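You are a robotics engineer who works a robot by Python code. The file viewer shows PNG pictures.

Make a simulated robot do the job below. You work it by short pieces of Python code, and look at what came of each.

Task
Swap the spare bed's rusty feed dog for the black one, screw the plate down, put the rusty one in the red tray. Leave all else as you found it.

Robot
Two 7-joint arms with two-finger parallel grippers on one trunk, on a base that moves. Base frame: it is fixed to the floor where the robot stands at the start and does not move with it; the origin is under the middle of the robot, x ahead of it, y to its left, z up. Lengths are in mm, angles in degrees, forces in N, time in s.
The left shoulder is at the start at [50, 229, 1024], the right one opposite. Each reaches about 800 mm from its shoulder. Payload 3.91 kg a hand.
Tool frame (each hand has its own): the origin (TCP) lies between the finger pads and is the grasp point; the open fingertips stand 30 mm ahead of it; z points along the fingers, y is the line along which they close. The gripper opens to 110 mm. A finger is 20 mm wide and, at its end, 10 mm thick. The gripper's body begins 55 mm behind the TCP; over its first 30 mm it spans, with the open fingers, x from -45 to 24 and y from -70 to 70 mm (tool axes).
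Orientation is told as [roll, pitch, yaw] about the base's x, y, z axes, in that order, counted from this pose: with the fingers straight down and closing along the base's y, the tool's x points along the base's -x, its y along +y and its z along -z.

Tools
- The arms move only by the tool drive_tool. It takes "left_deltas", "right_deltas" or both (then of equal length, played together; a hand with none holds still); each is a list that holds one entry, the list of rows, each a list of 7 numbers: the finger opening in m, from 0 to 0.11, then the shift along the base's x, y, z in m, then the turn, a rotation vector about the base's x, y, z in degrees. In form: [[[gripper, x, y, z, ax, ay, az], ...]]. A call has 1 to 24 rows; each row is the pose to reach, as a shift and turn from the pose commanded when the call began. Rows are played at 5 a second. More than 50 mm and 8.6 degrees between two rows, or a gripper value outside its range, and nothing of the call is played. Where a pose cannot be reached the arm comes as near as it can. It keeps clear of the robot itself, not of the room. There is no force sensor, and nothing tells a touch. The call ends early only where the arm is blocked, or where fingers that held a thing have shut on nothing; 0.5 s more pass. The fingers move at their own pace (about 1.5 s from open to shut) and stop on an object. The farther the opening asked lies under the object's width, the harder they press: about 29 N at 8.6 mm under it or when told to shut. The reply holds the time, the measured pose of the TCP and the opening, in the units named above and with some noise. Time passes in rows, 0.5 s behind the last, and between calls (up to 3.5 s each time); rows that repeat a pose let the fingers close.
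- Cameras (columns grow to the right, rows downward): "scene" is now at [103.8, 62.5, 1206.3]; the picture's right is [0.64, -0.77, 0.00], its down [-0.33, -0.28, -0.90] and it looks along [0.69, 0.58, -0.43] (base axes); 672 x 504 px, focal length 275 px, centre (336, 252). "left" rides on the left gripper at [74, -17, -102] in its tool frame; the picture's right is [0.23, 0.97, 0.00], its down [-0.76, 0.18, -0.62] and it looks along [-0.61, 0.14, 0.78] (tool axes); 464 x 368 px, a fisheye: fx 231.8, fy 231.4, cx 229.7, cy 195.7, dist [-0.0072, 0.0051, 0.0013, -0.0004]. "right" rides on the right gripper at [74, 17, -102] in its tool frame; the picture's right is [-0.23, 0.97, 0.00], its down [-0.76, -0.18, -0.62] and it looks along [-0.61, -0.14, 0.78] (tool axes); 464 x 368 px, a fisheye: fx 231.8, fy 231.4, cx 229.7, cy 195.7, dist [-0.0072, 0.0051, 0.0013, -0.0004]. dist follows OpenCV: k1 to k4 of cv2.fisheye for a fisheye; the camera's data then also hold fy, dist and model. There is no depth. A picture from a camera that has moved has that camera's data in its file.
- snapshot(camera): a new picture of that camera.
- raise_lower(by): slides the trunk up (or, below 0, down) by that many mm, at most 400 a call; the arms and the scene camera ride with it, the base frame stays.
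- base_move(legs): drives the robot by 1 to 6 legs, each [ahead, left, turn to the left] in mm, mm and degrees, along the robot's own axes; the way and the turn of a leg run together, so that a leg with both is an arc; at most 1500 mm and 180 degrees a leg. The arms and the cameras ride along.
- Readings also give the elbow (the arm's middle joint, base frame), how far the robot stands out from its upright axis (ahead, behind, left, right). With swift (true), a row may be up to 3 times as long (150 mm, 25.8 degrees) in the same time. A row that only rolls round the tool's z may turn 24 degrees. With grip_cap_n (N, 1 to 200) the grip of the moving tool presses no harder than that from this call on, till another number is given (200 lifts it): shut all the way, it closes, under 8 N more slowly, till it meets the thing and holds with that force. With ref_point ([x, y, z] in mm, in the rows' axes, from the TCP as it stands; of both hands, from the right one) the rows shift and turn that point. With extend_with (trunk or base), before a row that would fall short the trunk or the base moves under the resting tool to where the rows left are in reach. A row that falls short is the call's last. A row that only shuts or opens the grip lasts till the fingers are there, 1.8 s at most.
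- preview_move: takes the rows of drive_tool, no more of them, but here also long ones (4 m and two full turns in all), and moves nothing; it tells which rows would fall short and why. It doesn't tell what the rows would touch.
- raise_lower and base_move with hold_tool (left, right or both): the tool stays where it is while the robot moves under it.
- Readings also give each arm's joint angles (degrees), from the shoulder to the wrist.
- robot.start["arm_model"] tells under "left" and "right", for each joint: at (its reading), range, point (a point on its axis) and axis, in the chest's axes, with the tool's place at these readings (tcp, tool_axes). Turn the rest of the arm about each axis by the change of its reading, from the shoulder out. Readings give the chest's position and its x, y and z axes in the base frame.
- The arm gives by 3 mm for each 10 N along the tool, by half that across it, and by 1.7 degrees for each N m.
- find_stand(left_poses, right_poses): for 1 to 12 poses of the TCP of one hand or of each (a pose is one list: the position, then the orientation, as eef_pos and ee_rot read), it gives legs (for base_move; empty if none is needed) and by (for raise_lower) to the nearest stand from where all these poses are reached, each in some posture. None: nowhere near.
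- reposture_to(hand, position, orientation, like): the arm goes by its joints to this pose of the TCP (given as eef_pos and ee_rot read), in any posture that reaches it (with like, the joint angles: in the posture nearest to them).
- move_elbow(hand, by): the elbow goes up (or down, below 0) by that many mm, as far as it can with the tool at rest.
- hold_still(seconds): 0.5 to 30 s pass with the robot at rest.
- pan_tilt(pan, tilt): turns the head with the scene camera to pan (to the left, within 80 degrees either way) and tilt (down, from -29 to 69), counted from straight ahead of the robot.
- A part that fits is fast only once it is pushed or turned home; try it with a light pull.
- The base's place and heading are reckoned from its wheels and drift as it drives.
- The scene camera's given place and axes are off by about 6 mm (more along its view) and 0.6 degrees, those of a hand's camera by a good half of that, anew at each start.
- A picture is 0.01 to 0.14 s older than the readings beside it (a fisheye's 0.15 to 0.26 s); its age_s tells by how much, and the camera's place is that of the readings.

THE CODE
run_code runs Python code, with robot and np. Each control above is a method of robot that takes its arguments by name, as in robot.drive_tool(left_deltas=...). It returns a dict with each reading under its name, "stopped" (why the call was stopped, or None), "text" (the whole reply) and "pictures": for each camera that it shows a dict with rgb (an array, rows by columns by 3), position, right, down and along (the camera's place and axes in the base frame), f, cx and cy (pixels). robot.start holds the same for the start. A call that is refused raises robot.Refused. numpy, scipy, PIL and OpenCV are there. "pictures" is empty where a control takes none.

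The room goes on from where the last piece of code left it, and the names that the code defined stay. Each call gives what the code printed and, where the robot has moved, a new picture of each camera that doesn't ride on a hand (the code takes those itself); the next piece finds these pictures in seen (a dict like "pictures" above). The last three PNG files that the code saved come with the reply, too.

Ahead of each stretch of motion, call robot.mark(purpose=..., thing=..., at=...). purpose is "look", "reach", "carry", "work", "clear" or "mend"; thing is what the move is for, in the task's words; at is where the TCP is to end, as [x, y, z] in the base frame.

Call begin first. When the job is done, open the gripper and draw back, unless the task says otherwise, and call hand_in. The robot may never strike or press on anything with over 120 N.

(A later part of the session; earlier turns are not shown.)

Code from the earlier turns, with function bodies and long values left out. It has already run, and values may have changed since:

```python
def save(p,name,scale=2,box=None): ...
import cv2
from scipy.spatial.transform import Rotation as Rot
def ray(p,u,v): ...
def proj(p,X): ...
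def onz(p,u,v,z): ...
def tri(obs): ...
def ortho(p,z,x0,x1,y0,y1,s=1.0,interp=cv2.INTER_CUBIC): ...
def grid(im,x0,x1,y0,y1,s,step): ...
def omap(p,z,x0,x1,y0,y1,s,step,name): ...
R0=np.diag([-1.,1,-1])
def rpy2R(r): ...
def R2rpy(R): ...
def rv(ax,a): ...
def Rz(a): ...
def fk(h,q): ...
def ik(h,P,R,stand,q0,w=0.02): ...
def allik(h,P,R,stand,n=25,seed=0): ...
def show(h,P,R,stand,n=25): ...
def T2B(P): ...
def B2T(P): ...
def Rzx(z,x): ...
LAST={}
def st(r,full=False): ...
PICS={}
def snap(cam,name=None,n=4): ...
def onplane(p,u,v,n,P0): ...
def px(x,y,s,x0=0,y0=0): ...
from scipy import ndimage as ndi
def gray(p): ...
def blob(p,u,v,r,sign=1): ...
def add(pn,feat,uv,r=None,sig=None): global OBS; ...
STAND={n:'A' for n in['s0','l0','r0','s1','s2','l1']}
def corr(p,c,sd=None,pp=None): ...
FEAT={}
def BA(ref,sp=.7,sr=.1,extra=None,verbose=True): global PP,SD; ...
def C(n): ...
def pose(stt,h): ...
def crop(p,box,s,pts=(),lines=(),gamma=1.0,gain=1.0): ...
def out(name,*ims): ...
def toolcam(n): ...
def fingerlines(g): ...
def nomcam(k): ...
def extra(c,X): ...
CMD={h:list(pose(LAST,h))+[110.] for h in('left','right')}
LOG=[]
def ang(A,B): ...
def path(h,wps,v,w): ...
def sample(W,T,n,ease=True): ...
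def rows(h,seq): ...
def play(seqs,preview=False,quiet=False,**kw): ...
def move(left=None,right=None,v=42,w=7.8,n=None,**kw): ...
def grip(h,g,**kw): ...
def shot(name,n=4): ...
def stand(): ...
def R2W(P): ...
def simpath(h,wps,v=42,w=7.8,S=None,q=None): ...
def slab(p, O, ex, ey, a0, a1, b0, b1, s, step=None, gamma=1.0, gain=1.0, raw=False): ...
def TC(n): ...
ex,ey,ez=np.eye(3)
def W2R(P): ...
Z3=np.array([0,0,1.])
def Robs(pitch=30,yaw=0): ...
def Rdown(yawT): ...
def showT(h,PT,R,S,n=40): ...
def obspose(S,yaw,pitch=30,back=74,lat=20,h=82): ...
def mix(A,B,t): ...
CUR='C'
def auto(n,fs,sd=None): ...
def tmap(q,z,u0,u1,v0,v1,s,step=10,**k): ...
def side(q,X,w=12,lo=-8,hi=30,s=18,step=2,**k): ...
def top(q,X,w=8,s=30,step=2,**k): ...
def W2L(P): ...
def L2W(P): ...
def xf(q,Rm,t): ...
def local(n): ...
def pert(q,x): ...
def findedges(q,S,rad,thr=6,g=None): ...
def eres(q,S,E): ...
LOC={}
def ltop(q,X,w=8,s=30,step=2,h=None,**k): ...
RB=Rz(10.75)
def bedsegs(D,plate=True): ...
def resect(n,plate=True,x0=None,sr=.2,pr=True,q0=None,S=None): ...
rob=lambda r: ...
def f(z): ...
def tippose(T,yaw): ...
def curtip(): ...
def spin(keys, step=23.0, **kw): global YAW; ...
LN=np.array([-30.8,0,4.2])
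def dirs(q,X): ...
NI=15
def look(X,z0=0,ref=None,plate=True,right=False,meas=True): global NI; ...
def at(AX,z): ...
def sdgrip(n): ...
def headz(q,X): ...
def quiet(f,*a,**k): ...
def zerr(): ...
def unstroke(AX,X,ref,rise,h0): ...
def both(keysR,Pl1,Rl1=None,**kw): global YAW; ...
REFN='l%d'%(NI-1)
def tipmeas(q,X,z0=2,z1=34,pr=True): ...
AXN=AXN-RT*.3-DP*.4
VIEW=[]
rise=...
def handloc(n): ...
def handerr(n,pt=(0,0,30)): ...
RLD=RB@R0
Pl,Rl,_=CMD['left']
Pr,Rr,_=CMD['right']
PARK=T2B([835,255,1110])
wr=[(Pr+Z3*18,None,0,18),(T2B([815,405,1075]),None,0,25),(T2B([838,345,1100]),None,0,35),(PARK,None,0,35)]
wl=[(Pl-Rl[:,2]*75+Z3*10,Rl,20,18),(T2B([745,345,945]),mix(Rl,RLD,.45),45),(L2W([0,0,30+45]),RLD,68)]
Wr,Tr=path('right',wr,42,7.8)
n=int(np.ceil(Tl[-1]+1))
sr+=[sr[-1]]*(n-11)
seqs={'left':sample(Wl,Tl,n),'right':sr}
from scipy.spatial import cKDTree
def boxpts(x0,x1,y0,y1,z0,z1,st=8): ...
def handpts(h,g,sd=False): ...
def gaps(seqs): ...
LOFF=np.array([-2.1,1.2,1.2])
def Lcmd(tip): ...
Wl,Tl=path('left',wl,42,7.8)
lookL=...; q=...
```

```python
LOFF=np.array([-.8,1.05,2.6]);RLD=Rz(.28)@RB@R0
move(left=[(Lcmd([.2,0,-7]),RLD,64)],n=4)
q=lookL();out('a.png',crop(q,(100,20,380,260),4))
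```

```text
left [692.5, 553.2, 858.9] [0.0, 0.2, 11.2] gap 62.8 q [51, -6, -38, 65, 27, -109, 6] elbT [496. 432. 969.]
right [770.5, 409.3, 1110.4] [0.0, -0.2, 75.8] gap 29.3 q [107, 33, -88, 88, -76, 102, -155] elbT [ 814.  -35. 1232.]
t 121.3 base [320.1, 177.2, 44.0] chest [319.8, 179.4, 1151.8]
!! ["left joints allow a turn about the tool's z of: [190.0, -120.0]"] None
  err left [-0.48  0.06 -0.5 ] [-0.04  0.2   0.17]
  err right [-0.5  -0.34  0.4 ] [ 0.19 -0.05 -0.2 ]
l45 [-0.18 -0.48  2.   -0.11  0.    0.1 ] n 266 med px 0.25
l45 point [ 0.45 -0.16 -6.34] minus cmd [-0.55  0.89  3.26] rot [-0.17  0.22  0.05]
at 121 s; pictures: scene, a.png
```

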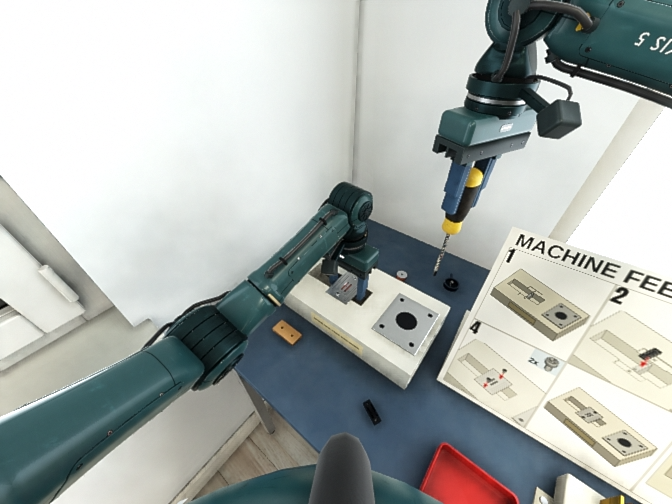

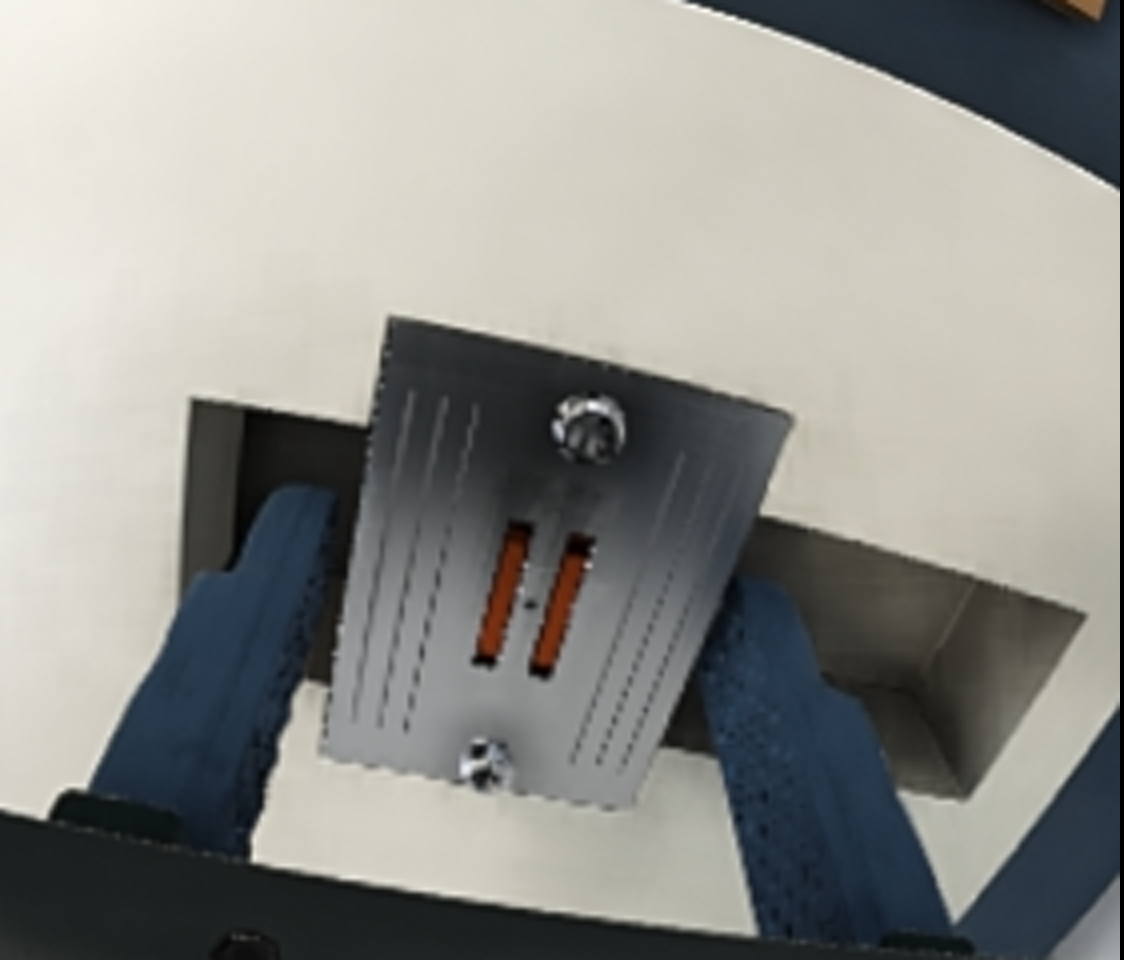

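```python
grip('left',0,grip_cap_n=20,quiet=True);print(LAST['left_finger_gap']);q0=lookL();PLATE_G='l%d'%(NI-1);PLATE_CMD=CMD['left'][0].copy()
robot.mark(purpose='carry',thing='plate',at=Lcmd([0,51,-4]).round().tolist())
move(left=[(PLATE_CMD+Z3*6,None,0)],n=4,quiet=True);print(LAST['left_finger_gap'])
q=lookL(False,right=True);out('a.png',crop(q0,(160,80,320,240),4.5),crop(q,(160,80,320,240),4.5))
```

```text
!! ["left joints allow a turn about the tool's z of: [190.0, -120.0]"] None
  err left [-0.58  0.06 -0.7 ] [-0.04  0.2   0.17]
55.5
l46 [-0.03 -0.74  1.6   0.   -0.04  0.09] n 261 med px 0.26
l46 point [ 0.56 -0.16 -6.77] minus cmd [-0.44  0.89  2.83] rot [-0.06  0.2   0.04]
!! ["left joints allow a turn about the tool's z of: [190.0, -120.0]"] None
  err left [-1.28  0.56 -0.5 ] [-0.04  0.2   0.17]
55.5
l47 [-0.21 -1.05  0.54 -0.03  0.06  0.13] n 72 med px 0.11
l47 point [ 0.73  0.28 -2.26] minus cmd [-0.27  1.33  1.34] rot [-0.1   0.21  0.02]
at 123 s; pictures: scene, a.png
```

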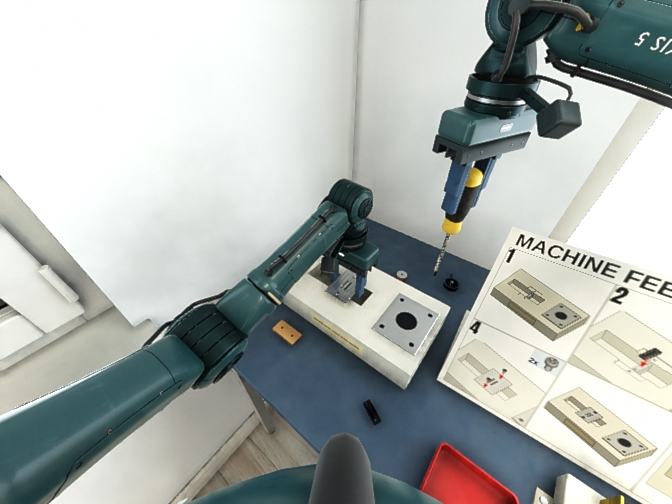

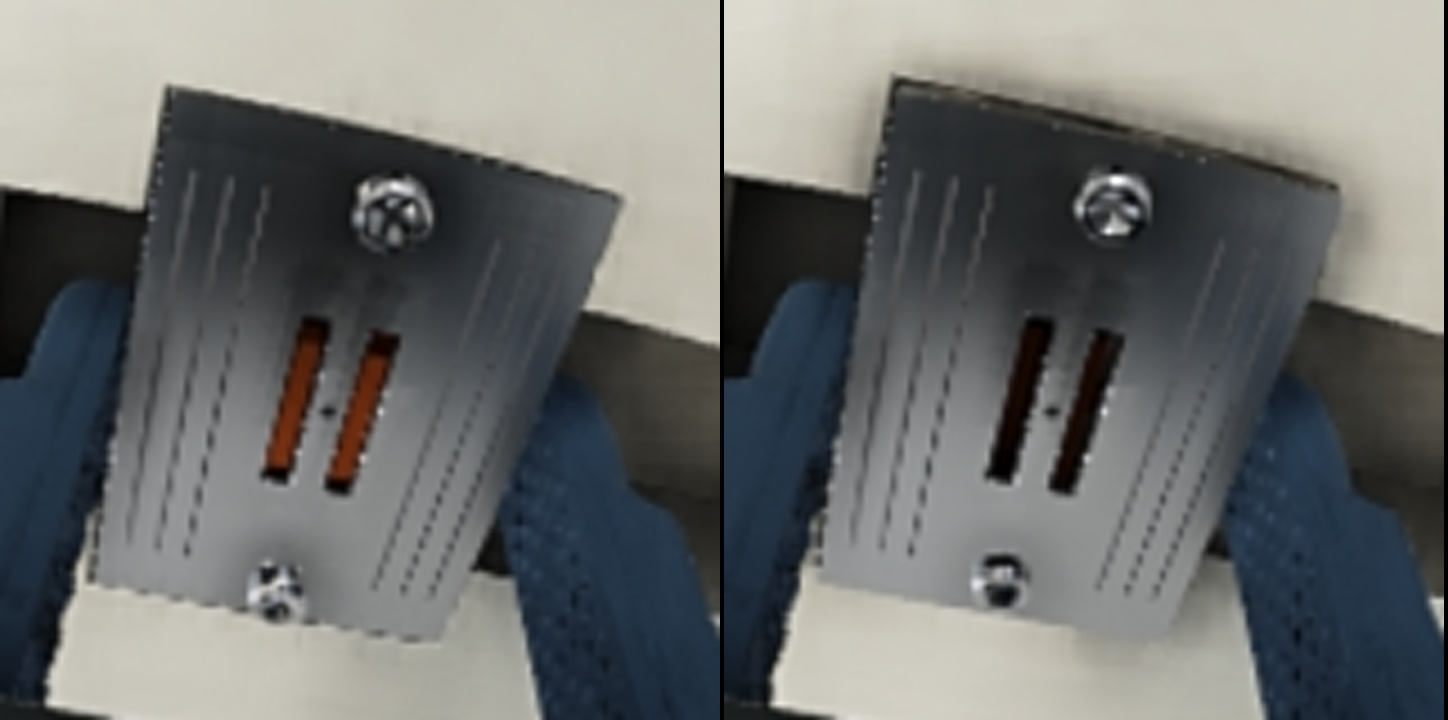

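```python
move(left=[(PLATE_CMD+Z3*15,None,0)],n=3,quiet=True)
q1=lookL(False)
def diff(a,b,box):
    A,B=[gray(x)[box[1]:box[3],box[0]:box[2]] for x in(a,b)];r=cv2.matchTemplate(B.astype(np.float32),A[6:-6,6:-6].astype(np.float32),cv2.TM_CCOEFF_NORMED);k=np.unravel_index(r.argmax(),r.shape);return k[1]-6,k[0]-6,round(float(r.max()),2)
d1,d2=diff(q,q1,(205,193,238,225)),diff(q,q1,(228,107,266,145));print(d1,d2,LAST['left_finger_gap'])
out('a.png',crop(q,(160,80,320,240),4.5),crop(q1,(160,80,320,240),4.5))
if max(abs(d1[0]),abs(d1[1]),abs(d2[0]),abs(d2[1]))<=1 and handloc('l%d'%(NI-1))[0][2]>35.5:
    move(left=[(PLATE_CMD+RB@[0,50.5,14],None,0)],n=6,quiet=True)
    q2=lookL(False,right=True);out('b.png',crop(q2,(60,20,380,260),4))
    out('c.png',crop(C('r%d'%(NI-1)),(240,70,380,220),6))
```

```text
!! ["left joints allow a turn about the tool's z of: [190.0, -110.0]", 'stopped in row 3 (left hand): the held thing left the tool; the commanded pose is now the measured one'] stopped in row 3 (left hand): the held thing left the tool; the commanded pose is now the measured one
  err left [0.12 0.36 1.2 ] [-0.12  0.08  0.07]
l48 [ 1.69 -0.98  1.1   0.08  0.07  0.09] n 95 med px 0.12
l48 point [ 1.5  -0.48  7.97] minus cmd [0.5  0.57 2.57] rot [-0.    0.18 -0.01]
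(np.int64(1), np.int64(-5), 0.13) (np.int64(0), np.int64(-6), 0.39) 43.0
at 126 s; pictures: scene, a.png
```

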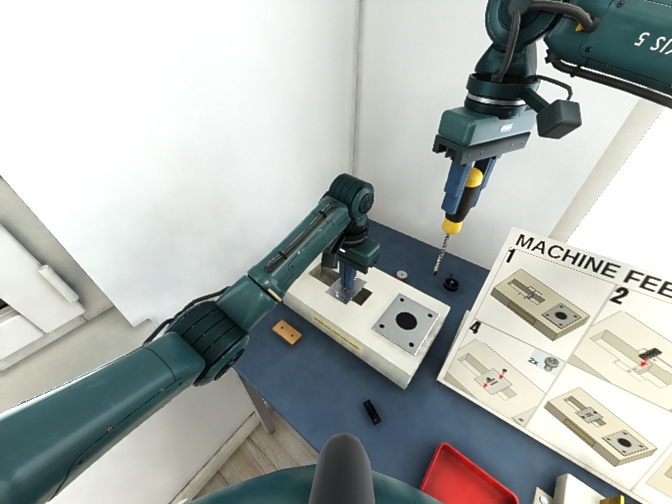

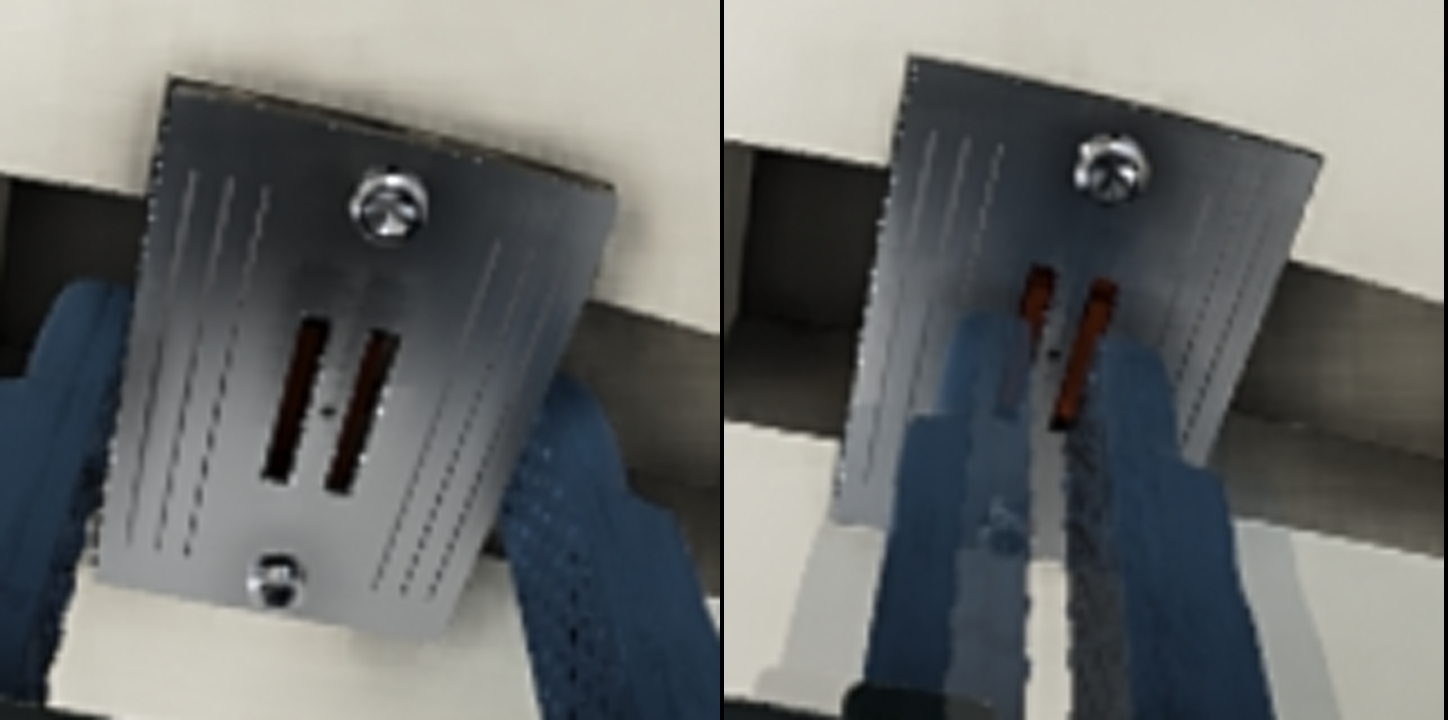

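```python
for n in('l45','l46','l47'):
    q0=local(n);resect(n,False,sr=.05);handerr(n)
q=lookL(False,right=True);resect('r49',False);resect('r47',False);resect('r44',False)
out('a.png',*[ltop(LOC[n],[0,0,0],45,5,5,48) for n in('l46','l47','l49')])
out('b.png',*[crop(C(n),(275,105,335,170),8) for n in('r44','r47','r49')])
print(LOG[-6:])
```

```text
l45 [ 0.24 -0.61  1.58 -0.01  0.    0.03] n 72 med px 0.14
l45 point [ 0.89 -0.13 -6.72] minus cmd [-0.11  0.92  2.88] rot [-0.06  0.22 -0.02]
l46 [ 0.48 -0.31  1.23 -0.01  0.    0.03] n 72 med px 0.13
l46 point [ 1.01  0.17 -7.2 ] minus cmd [0.01 1.22 2.4 ] rot [-0.07  0.24 -0.02]
l47 [-0.35 -0.96  0.44 -0.02  0.    0.04] n 72 med px 0.13
l47 point [ 0.75  0.27 -2.28] minus cmd [-0.25  1.32  1.32] rot [-0.08  0.15 -0.07]
l49 [ 1.7  -1.    1.07  0.08  0.07  0.09] n 95 med px 0.13
l49 point [ 1.51 -0.49  7.94] minus cmd [0.51 0.56 2.54] rot [ 0.    0.18 -0.01]
r49 [-0.11  0.5   1.2   0.1   0.01 -0.01] n 45 med px 0.13
r47 [-0.12  0.83  0.77  0.08  0.    0.  ] n 36 med px 0.12
r44 [-0.3   0.66  1.13  0.09  0.02  0.01] n 38 med px 0.14
[(122.1, 'left', True, array([-0.58,  0.06, -0.7 ]), array([-0.04,  0.2 ,  0.17]), [319.8, 179.4, 1151.8]), (122.1, 'right', False, array([-0.6 , -0.34,  0.4 ]), array([ 0.19, -0.05, -0.2 ]), [319.8, 179.4, 1151.8]), (123.2, 'left', True, array([-1.28,  0.56, -0.5 ]), array([-0.04,  0.2 ,  0.17]), [319.8, 179.5, 1151.8]), (123.2, 'right', False, array([-0.5 , -0.24,  0.4 ]), array([ 0.19, -0.05, -0.2 ]), [319.8, 179.5, 1151.8]), (124.4, 'left', True, array([0.12, 0.36, 1.2 ]), array([-0.12,  0.08,  0.07]), [319.8, 179.4, 1151.8]), (124.4, 'right', False, array([-0.6 , -0.24,  0.4 ]), array([ 0.19, -0.05, -0.2 ]), [319.8, 179.4, 1151.8])]
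at 126 s; pictures: a.png, b.png
```

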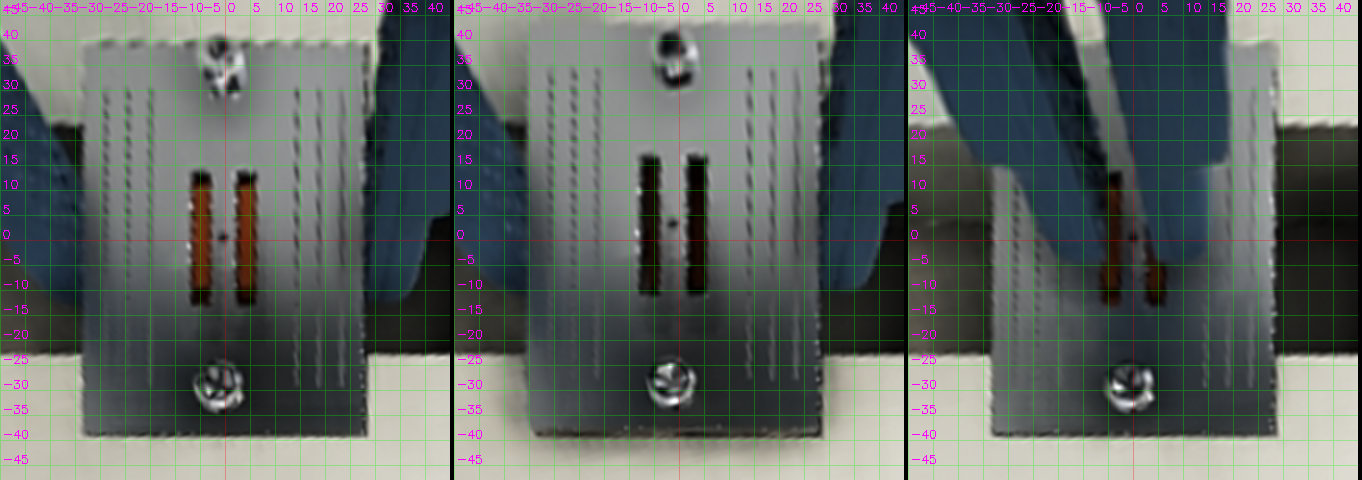

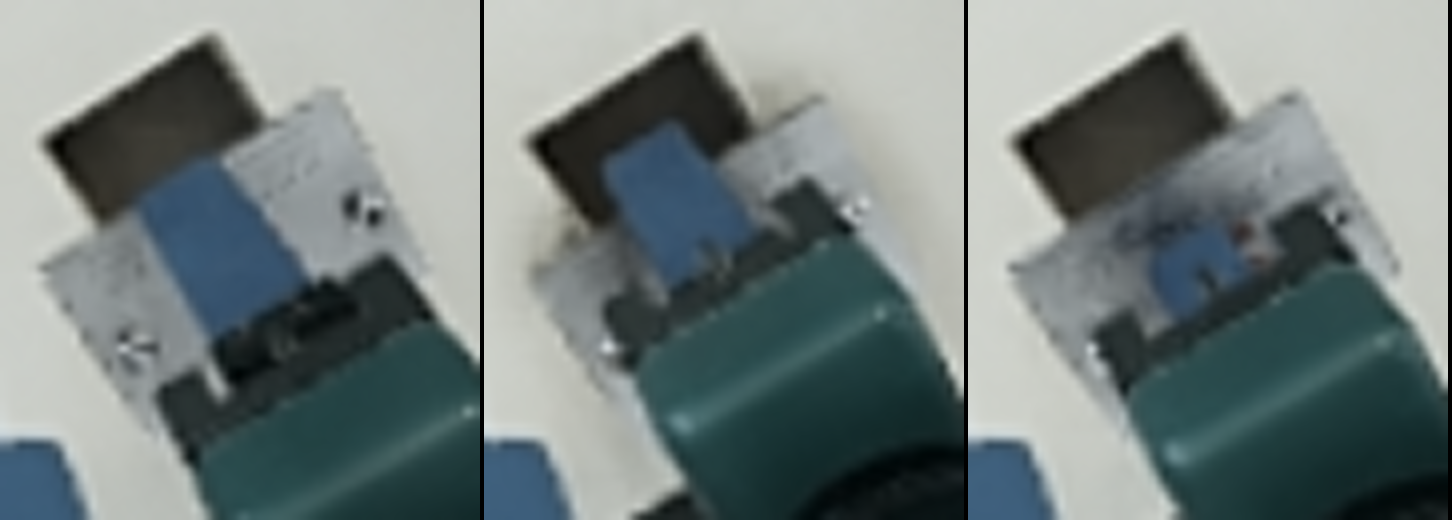

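```python
LOFF=np.array([-.1,.9,2.6])
robot.mark(purpose='mend',thing='near plate screw',at=Lcmd([-30.8+3,0,1.3]).round().tolist())
move(left=[(Lcmd([-8,0,13]),None,20),(Lcmd([-27.8,.1,11]),None,20),(Lcmd([-27.8,.1,1.5]),None,20)],n=6,quiet=True)
q=lookL(False);print(LAST['left_finger_gap']);out('a.png',crop(q,(130,80,330,250),4),slab(TC('l%d'%(NI-1)),[0,0,25],ey,ex,-16,16,-16,16,20,2))
```

```text
!! ["left joints allow a turn about the tool's z of: [200.0, -160.0]"] None
  err left [-0.84 -0.53  0.8 ] [ 0.    0.   -0.13]
l50 [-0.14 -1.6   2.02  0.06  0.1   0.06] n 75 med px 0.12
l50 point [-27.73  -0.28   3.78] minus cmd [-0.03  0.52  4.88] rot [0.08 0.05 0.05]
20.6
at 127 s; pictures: scene, a.png
```

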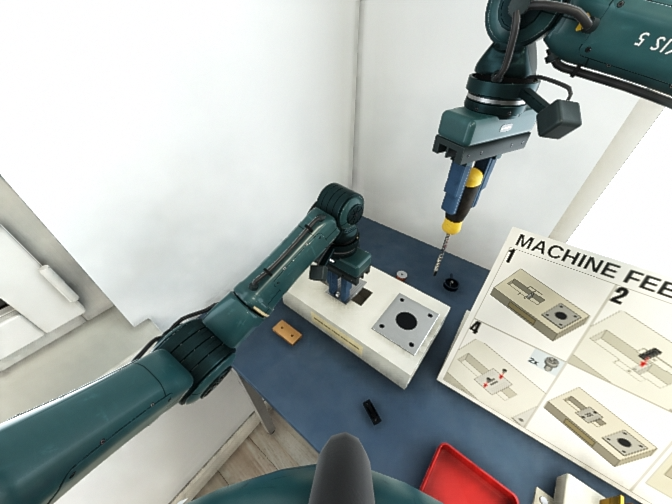

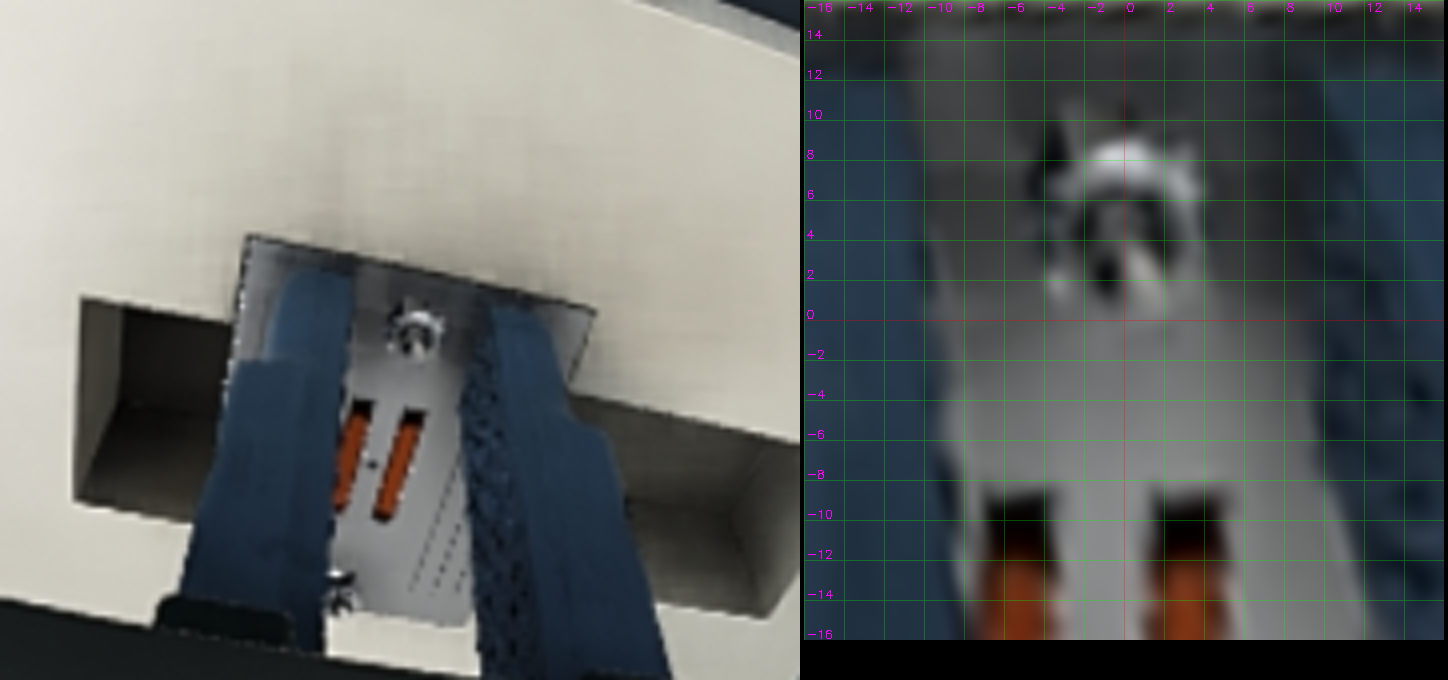

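```python
def shot(name,n=4):
    cam={'l':'left','r':'right','s':'scene'}[name[0]];prev=None
    for i in range(12):
        g=ndi.gaussian_filter(np.asarray(robot.snapshot(camera=cam)['pictures'][cam]['rgb'],float).mean(2),1);g/=g.mean()
        if prev is not None and np.percentile(abs(g-prev),99.9)<.03 and i>=2: break
        prev=g
    p=snap(cam,name,n);p['waits']=i;STAND[name]=CUR;p['cmd']={h:[np.copy(x) for x in CMD[h]] for h in CMD};return C(name)
q=lookL(False);print(q['waits']);n='l%d'%(NI-1);resect(n,True,x0=q['x']);handerr(n)
print(PICS['l50']['position'],PICS[n]['position'])
for m in('l44','l45','l46','l47','l49','l50',n):
    P,R,_=PICS[m]['cmd']['left'];print(m,RB.T@(PICS[m]['position']-(P+R@nomcam('l')['position'])))
out('a.png',crop(q,(130,80,330,250),4),slab(TC(n),[0,0,25],ey,ex,-16,16,-16,16,20,2))
```

```text
l51 [-0.15 -1.6   2.02  0.06  0.09  0.06] n 75 med px 0.12
l51 point [-27.73  -0.27   3.78] minus cmd [-0.03  0.53  4.88] rot [0.08 0.05 0.05]
3
l51 [-0.48 -1.41  1.93  0.02  0.02  0.05] n 187 med px 0.24
l51 point [-27.89  -0.2    3.77] minus cmd [-0.19  0.6   4.87] rot [ 0.03 -0.03  0.03]
[595.3 518.8 972.8] [595.3 518.8 972.8]
l44 [-1.01  1.72 -0.3 ]
l45 [0.16 1.7  1.6 ]
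l46 [0.06 1.72 1.5 ]
l47 [0.43 2.57 1.1 ]
l49 [-0.78  1.58  1.7 ]
l50 [0.24 1.9  2.9 ]
l51 [0.24 1.9  2.9 ]
at 127 s; pictures: a.png
```

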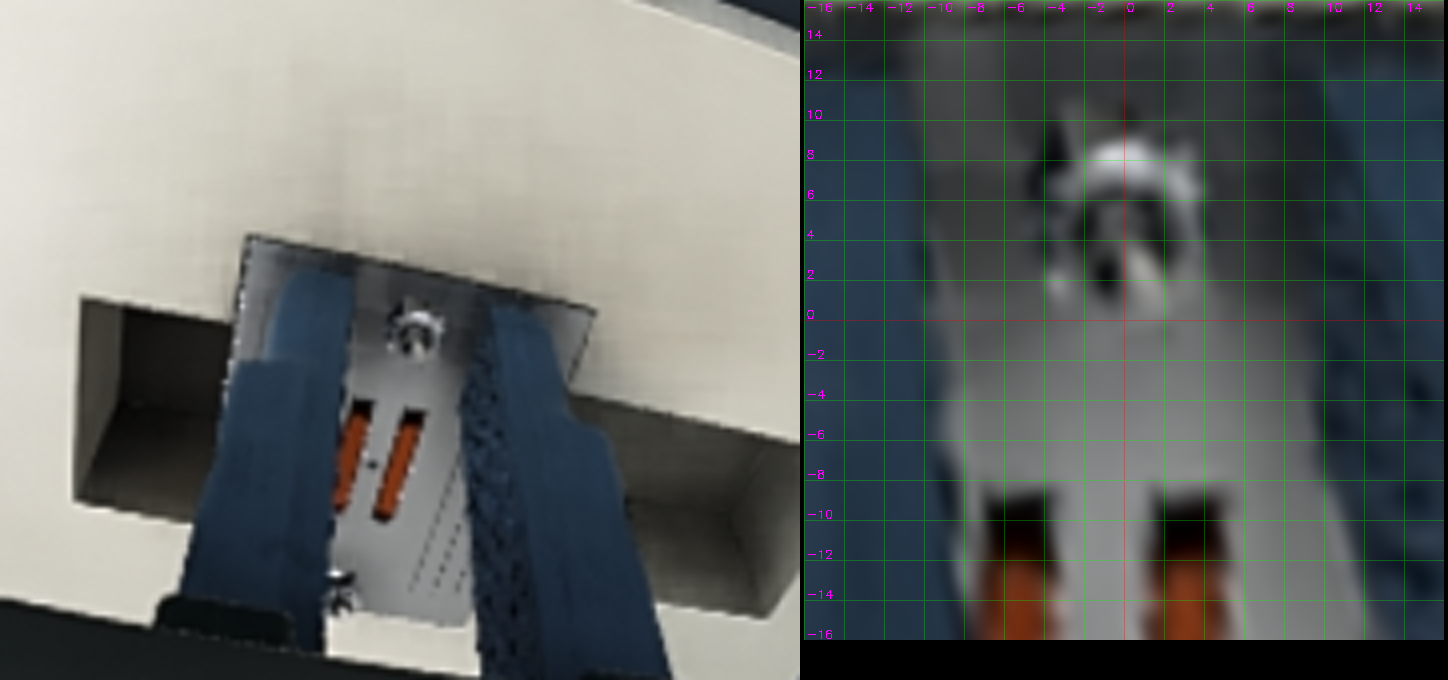

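```python
def lookL(plate=True,S=None,right=False):
    global NI
    n='l%d'%NI;NI+=1;shot(n,6);q=resect(n,plate,S=S,sr=.1,pr=False);handerr(n);q['name']=n;P,R=handloc(n);q['tip']=P+R[:,2]*30
    if right: shot('r'+n[1:],6)
    return q
def nudge(d,g=None,n=2,**k): return move(left=[(CMD['left'][0]+RB@np.array(d,float),None,g)],n=n,quiet=True,**k)
nudge([0,0,-2.2])
q=lookL();out('a.png',crop(q,(130,80,330,250),4),slab(TC(q['name']),[0,0,25],ey,ex,-16,16,-16,16,20,2))
```

```text
!! ["left joints allow a turn about the tool's z of: [200.0, -160.0]"] None
  err left [-0.84 -0.53  3.  ] [ 0.    0.   -0.13]
l52 point [-27.34  -0.05   2.93] minus cmd [0.36 0.75 6.23] rot [ 0.02 -0.01 -0.02]
at 128 s; pictures: scene, a.png
```

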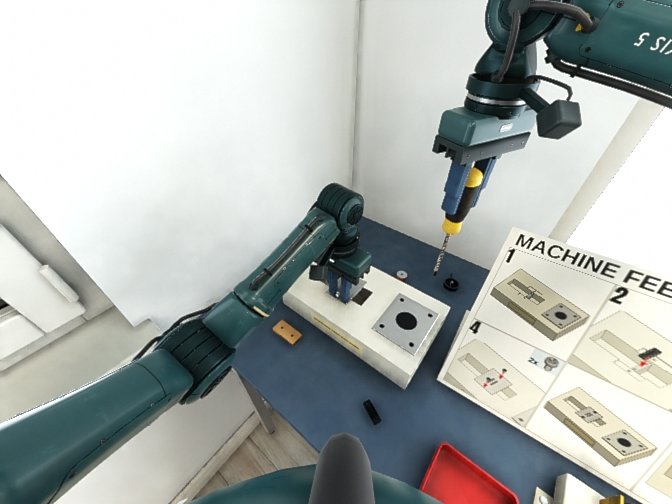

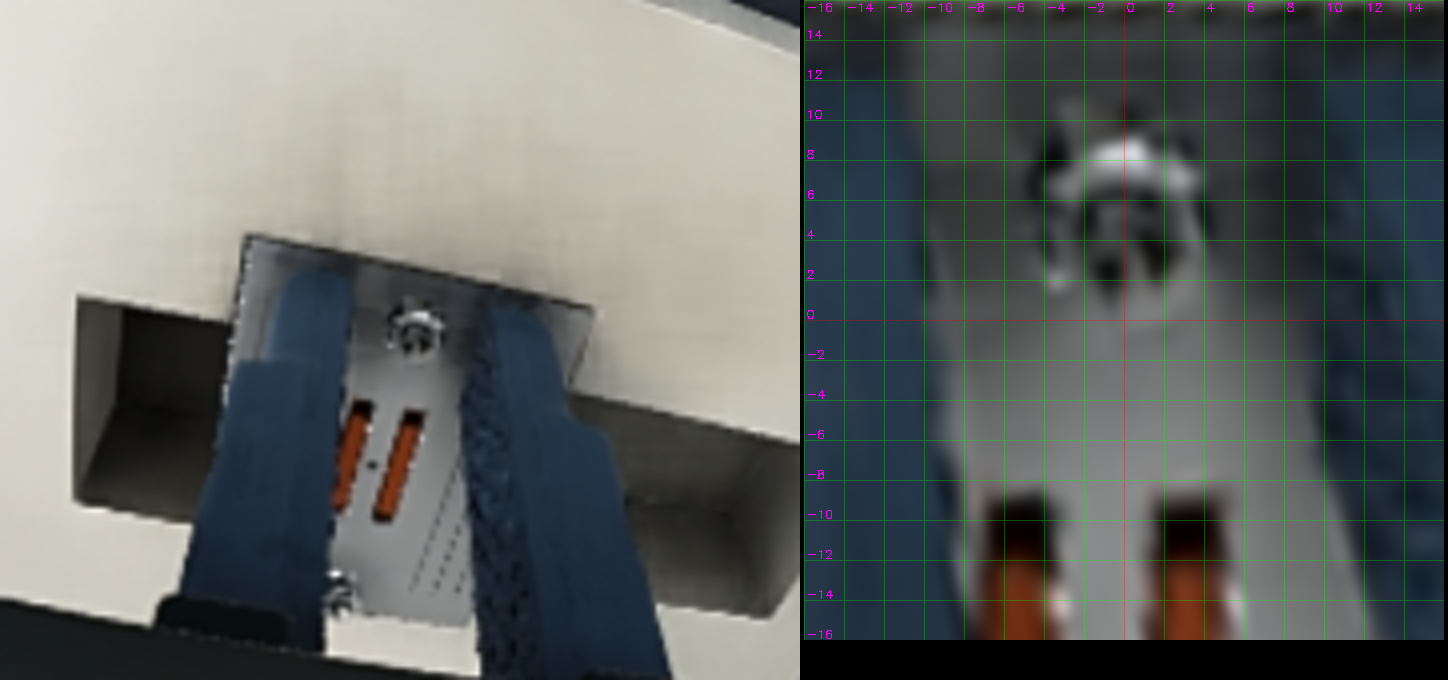

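```python
nudge([0,0,5.0])
robot.mark(purpose='reach',thing='near plate screw',at=CMD['left'][0].round().tolist())
q=lookL();grip('left',0,grip_cap_n=12,quiet=True);print('gap',LAST['left_finger_gap'])
q0=lookL();SN_G=q0['name'];SN_CMD=CMD['left'][0].copy()
robot.mark(purpose='work',thing='near plate screw',at=(SN_CMD+Z3*6).round().tolist())
nudge([0,0,6],n=4);print('gap',LAST['left_finger_gap'])
q1=lookL()
def tv(q,z=28,w=14,s=16,c=(0,0)): return slab(TC(q['name']),[c[0],c[1],z],ey,ex,-w,w,-w,w+6,s,2,gamma=.7)
out('a.png',tv(q),tv(q0),tv(q1))
```

```text
!! ["left joints allow a turn about the tool's z of: [200.0, -160.0]"] None
  err left [0.16 0.07 0.7 ] [-0.04  0.2  -0.03]
l53 point [-27.31  -0.05   2.95] minus cmd [0.39 0.75 1.25] rot [ 0.02  0.14 -0.04]
!! ["left joints allow a turn about the tool's z of: [200.0, -160.0]"] None
  err left [0.36 0.07 1.1 ] [-0.14  0.18 -0.03]
gap 8.3
l54 point [-27.2   -0.08   4.13] minus cmd [0.5  0.72 2.43] rot [-0.    0.15 -0.02]
!! ["left joints allow a turn about the tool's z of: [200.0, -160.0]"] None
  err left [0.76 1.27 1.2 ] [-0.02  0.1   0.07]
gap 8.3
l55 point [-26.98   0.24  10.36] minus cmd [0.72 1.04 2.66] rot [-0.08  0.16 -0.06]
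at 131 s; pictures: scene, a.png
```

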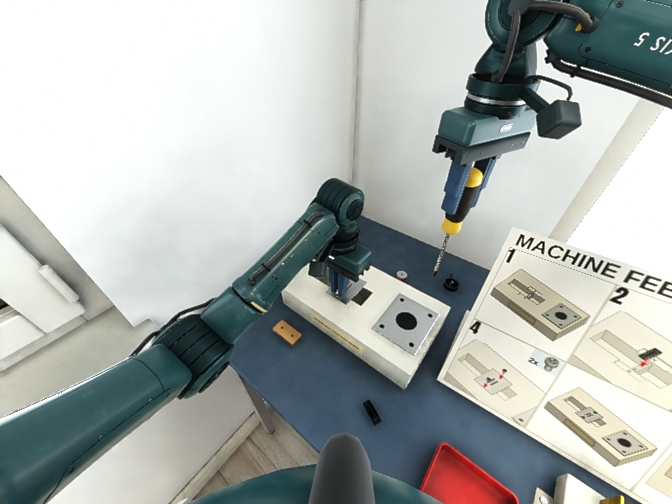

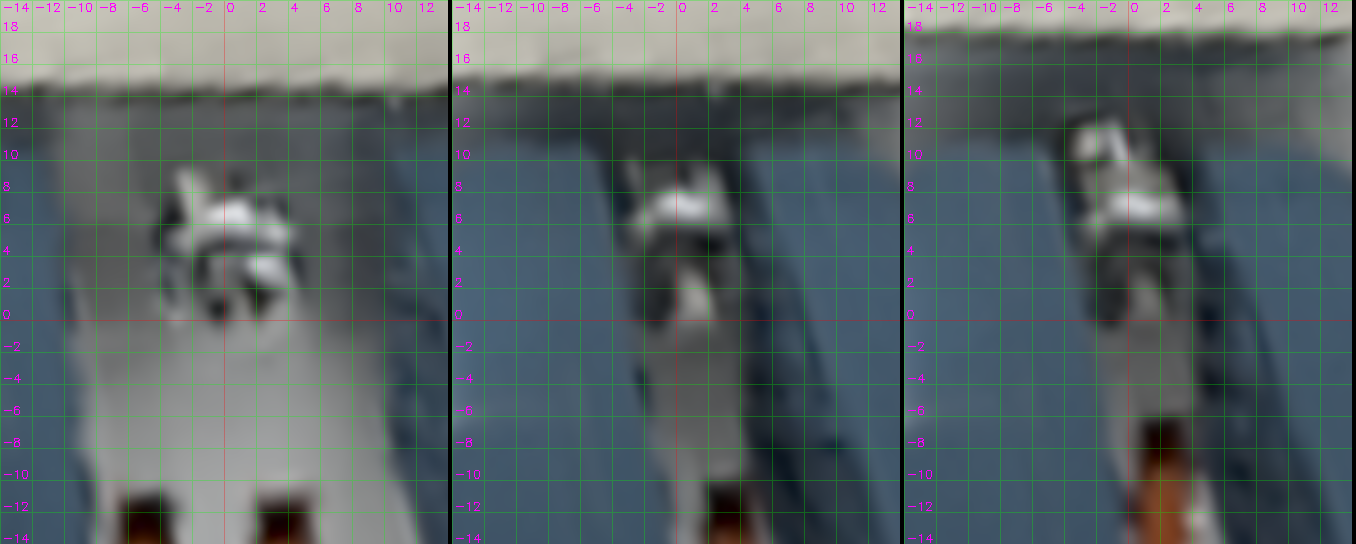

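```python
H2=W2L(FEAT['h2']);H1=W2L(FEAT['h1']);print(H1,H2)
robot.mark(purpose='carry',thing='near plate screw to the wooden holder',at=Lcmd(H2+[3.6,0,5]).round().tolist())
nudge([0,0,14],n=4);print('gap',LAST['left_finger_gap'])
q2=lookL(right=True);qs=shot('s56');out('a.png',tv(q1),tv(q2),crop(C('r56'),(290,100,350,160),9))
```

```text
[-139.58   64.25  -51.03] [-139.35   34.64  -51.36]
!! ["left joints allow a turn about the tool's z of: [200.0, -160.0]"] None
  err left [ 1.86 -1.03  0.4 ] [-0.12  0.08 -0.03]
gap 8.3
l56 point [-27.13  -0.25  23.58] minus cmd [0.57 0.55 1.88] rot [-0.    0.05 -0.03]
at 132 s; pictures: scene, a.png
```

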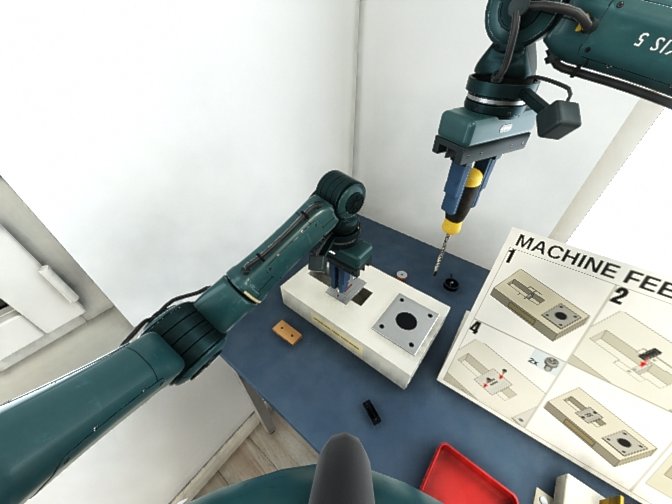

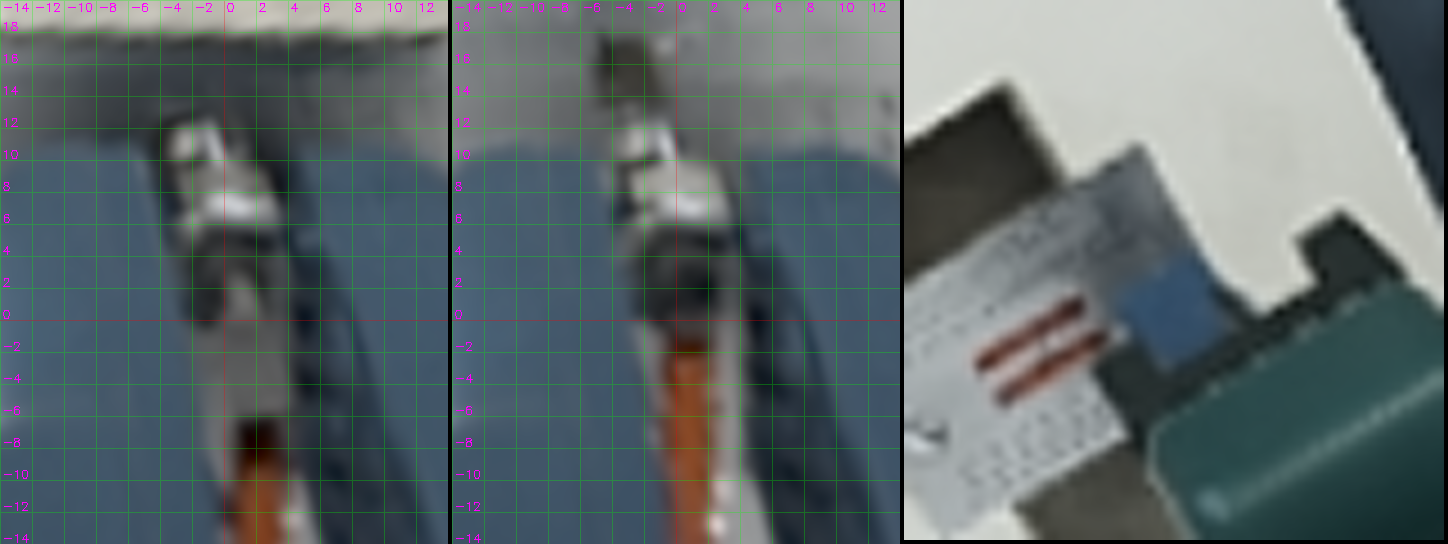

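```python
LOFF=np.array([.5,.75,2.5])
move(left=[(Lcmd([-70,20,25]),None,0)],n=4,quiet=True)
```

```text
!! ["left joints allow a turn about the tool's z of: [200.0, -150.0]"] None
  err left [ 0.05 -1.34  0.6 ] [-0.12  0.08 -0.03]
at 133 s; pictures: scene
```

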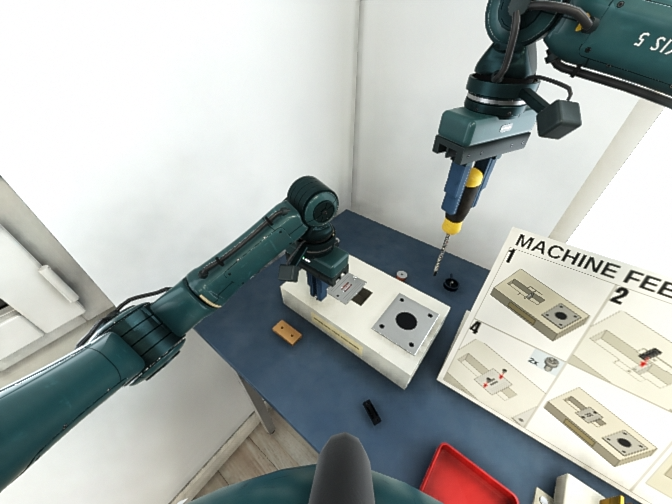

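```python
q=lookL(right=True);QH=q;out('a.png',crop(q,(0,0,464,280),2));out('b.png',ltop(q,[-139.4,49.5,-51.2],40,14,5,22))
def holes(q,z=-51.2):
    o=[]
    for X in(H1,H2):
        uv=proj(q,X)[0];uv=blob(q,*blob(q,*uv,6),4.5);o.append(onz(q,*uv,z))
    return np.array(o)
print(holes(q),q['position'],B2T(LAST['left_elbow']),LAST['left_joint angles'])
```

```text
l57 point [-69.62  19.93  25.92] minus cmd [0.88 0.68 3.42] rot [-0.09  0.17 -0.03]
[[-139.88   65.23  -51.2 ]
 [-139.83   35.32  -51.2 ]] [-143.06    1.61  152.51] [448.2  506.59 967.7 ] [50.7, 11.3, -46.9, 88.7, 45.9, -115.1, 18.9]
at 133 s; pictures: a.png, b.png
```

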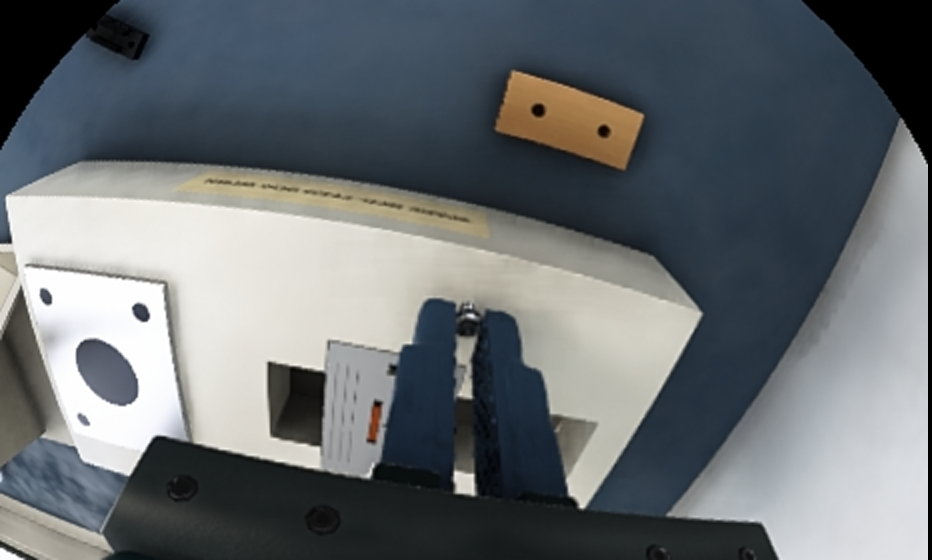

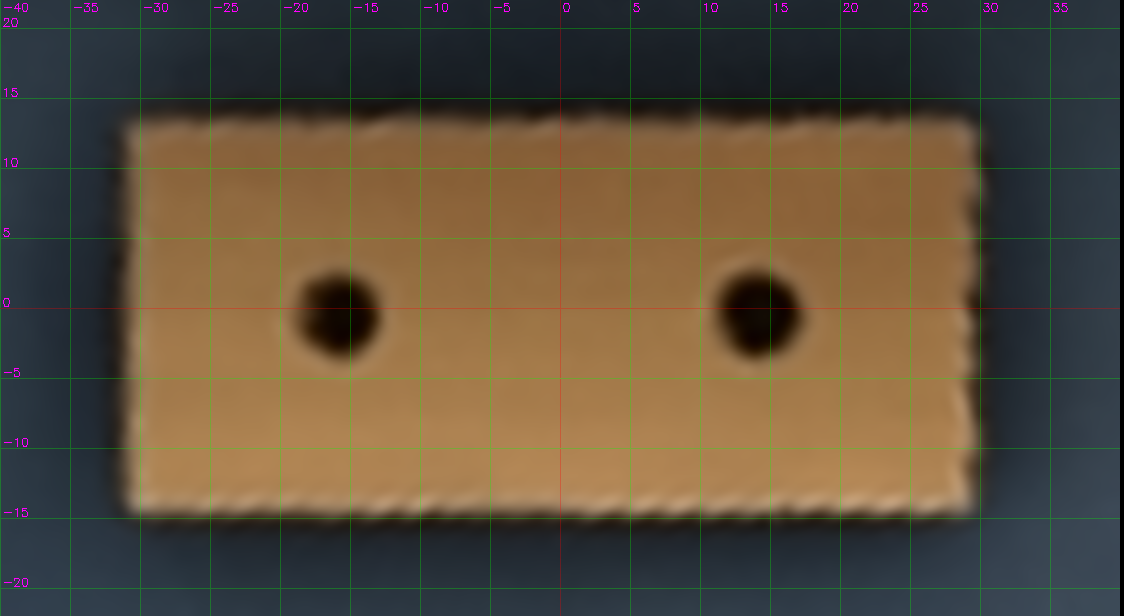

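```python
H1,H2=holes(QH,-51.5);SOFF=np.array([3.6,-.2,0])
move(left=[(Lcmd([-118,31,20]),None,0),(Lcmd(H2+SOFF+[0,0,45]),None,0),(Lcmd(H2+SOFF+[0,0,22]),None,0,20)],v=30)
```

```text
left [550.7, 560.2, 837.6] [0.0, 0.2, 11.1] gap 8.3 q [50, 29, -62, 101, 57, -102, 27] elbT [382. 566. 982.]
right [770.5, 409.3, 1110.5] [0.0, -0.2, 75.8] gap 29.3 q [107, 33, -88, 88, -76, 102, -155] elbT [ 812.  -37. 1233.]
t 134.5 base [320.1, 177.2, 44.0] chest [319.8, 179.4, 1151.9]
!! ["left joints allow a turn about the tool's z of: [210.0, -150.0]"] None
  err left [-0.36 -2.09  0.6 ] [-0.04  0.2   0.07]
  err right [-0.5  -0.34  0.5 ] [ 0.19 -0.05 -0.2 ]
at 134 s; pictures: scene
```

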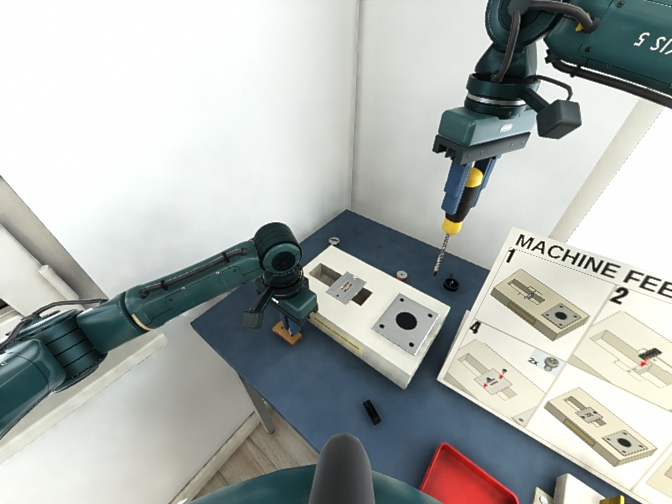

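```python
def cmdcam(n,off=None):
    P,R,_=PICS[n]['cmd']['left'];t=TC(n);return xf(t,Rz(-.03)@rv([-.06,.15,0],.16)@RB.T@R,W2L(P)+(LOFF if off is None else off))
def holdersegs():
    c=(H1+H2)/2;S=[]
    for s in(-1,1):
        S.append([c+[-11,30.3*s,0],c+[11,30.3*s,0],[0,-s,0]])
    return np.array(S,float)
def lookH():
    global NI
    n='l%d'%NI;NI+=1;shot(n,6);q=cmdcam(n);q['name']=n;LOC[n]=q;print(n,'cmd tip',W2L(CMD['left'][0])+LOFF-[0,0,30]);return q
q=lookH();out('a.png',crop(q,(100,40,380,260),3),tv(q),tv(q2));out('b.png',ltop(q,(H1+H2)/2,40,14,5,22))
```

```text
l58 cmd tip [-136.22   35.17  -29.5 ]
at 134 s; pictures: a.png, b.png
```

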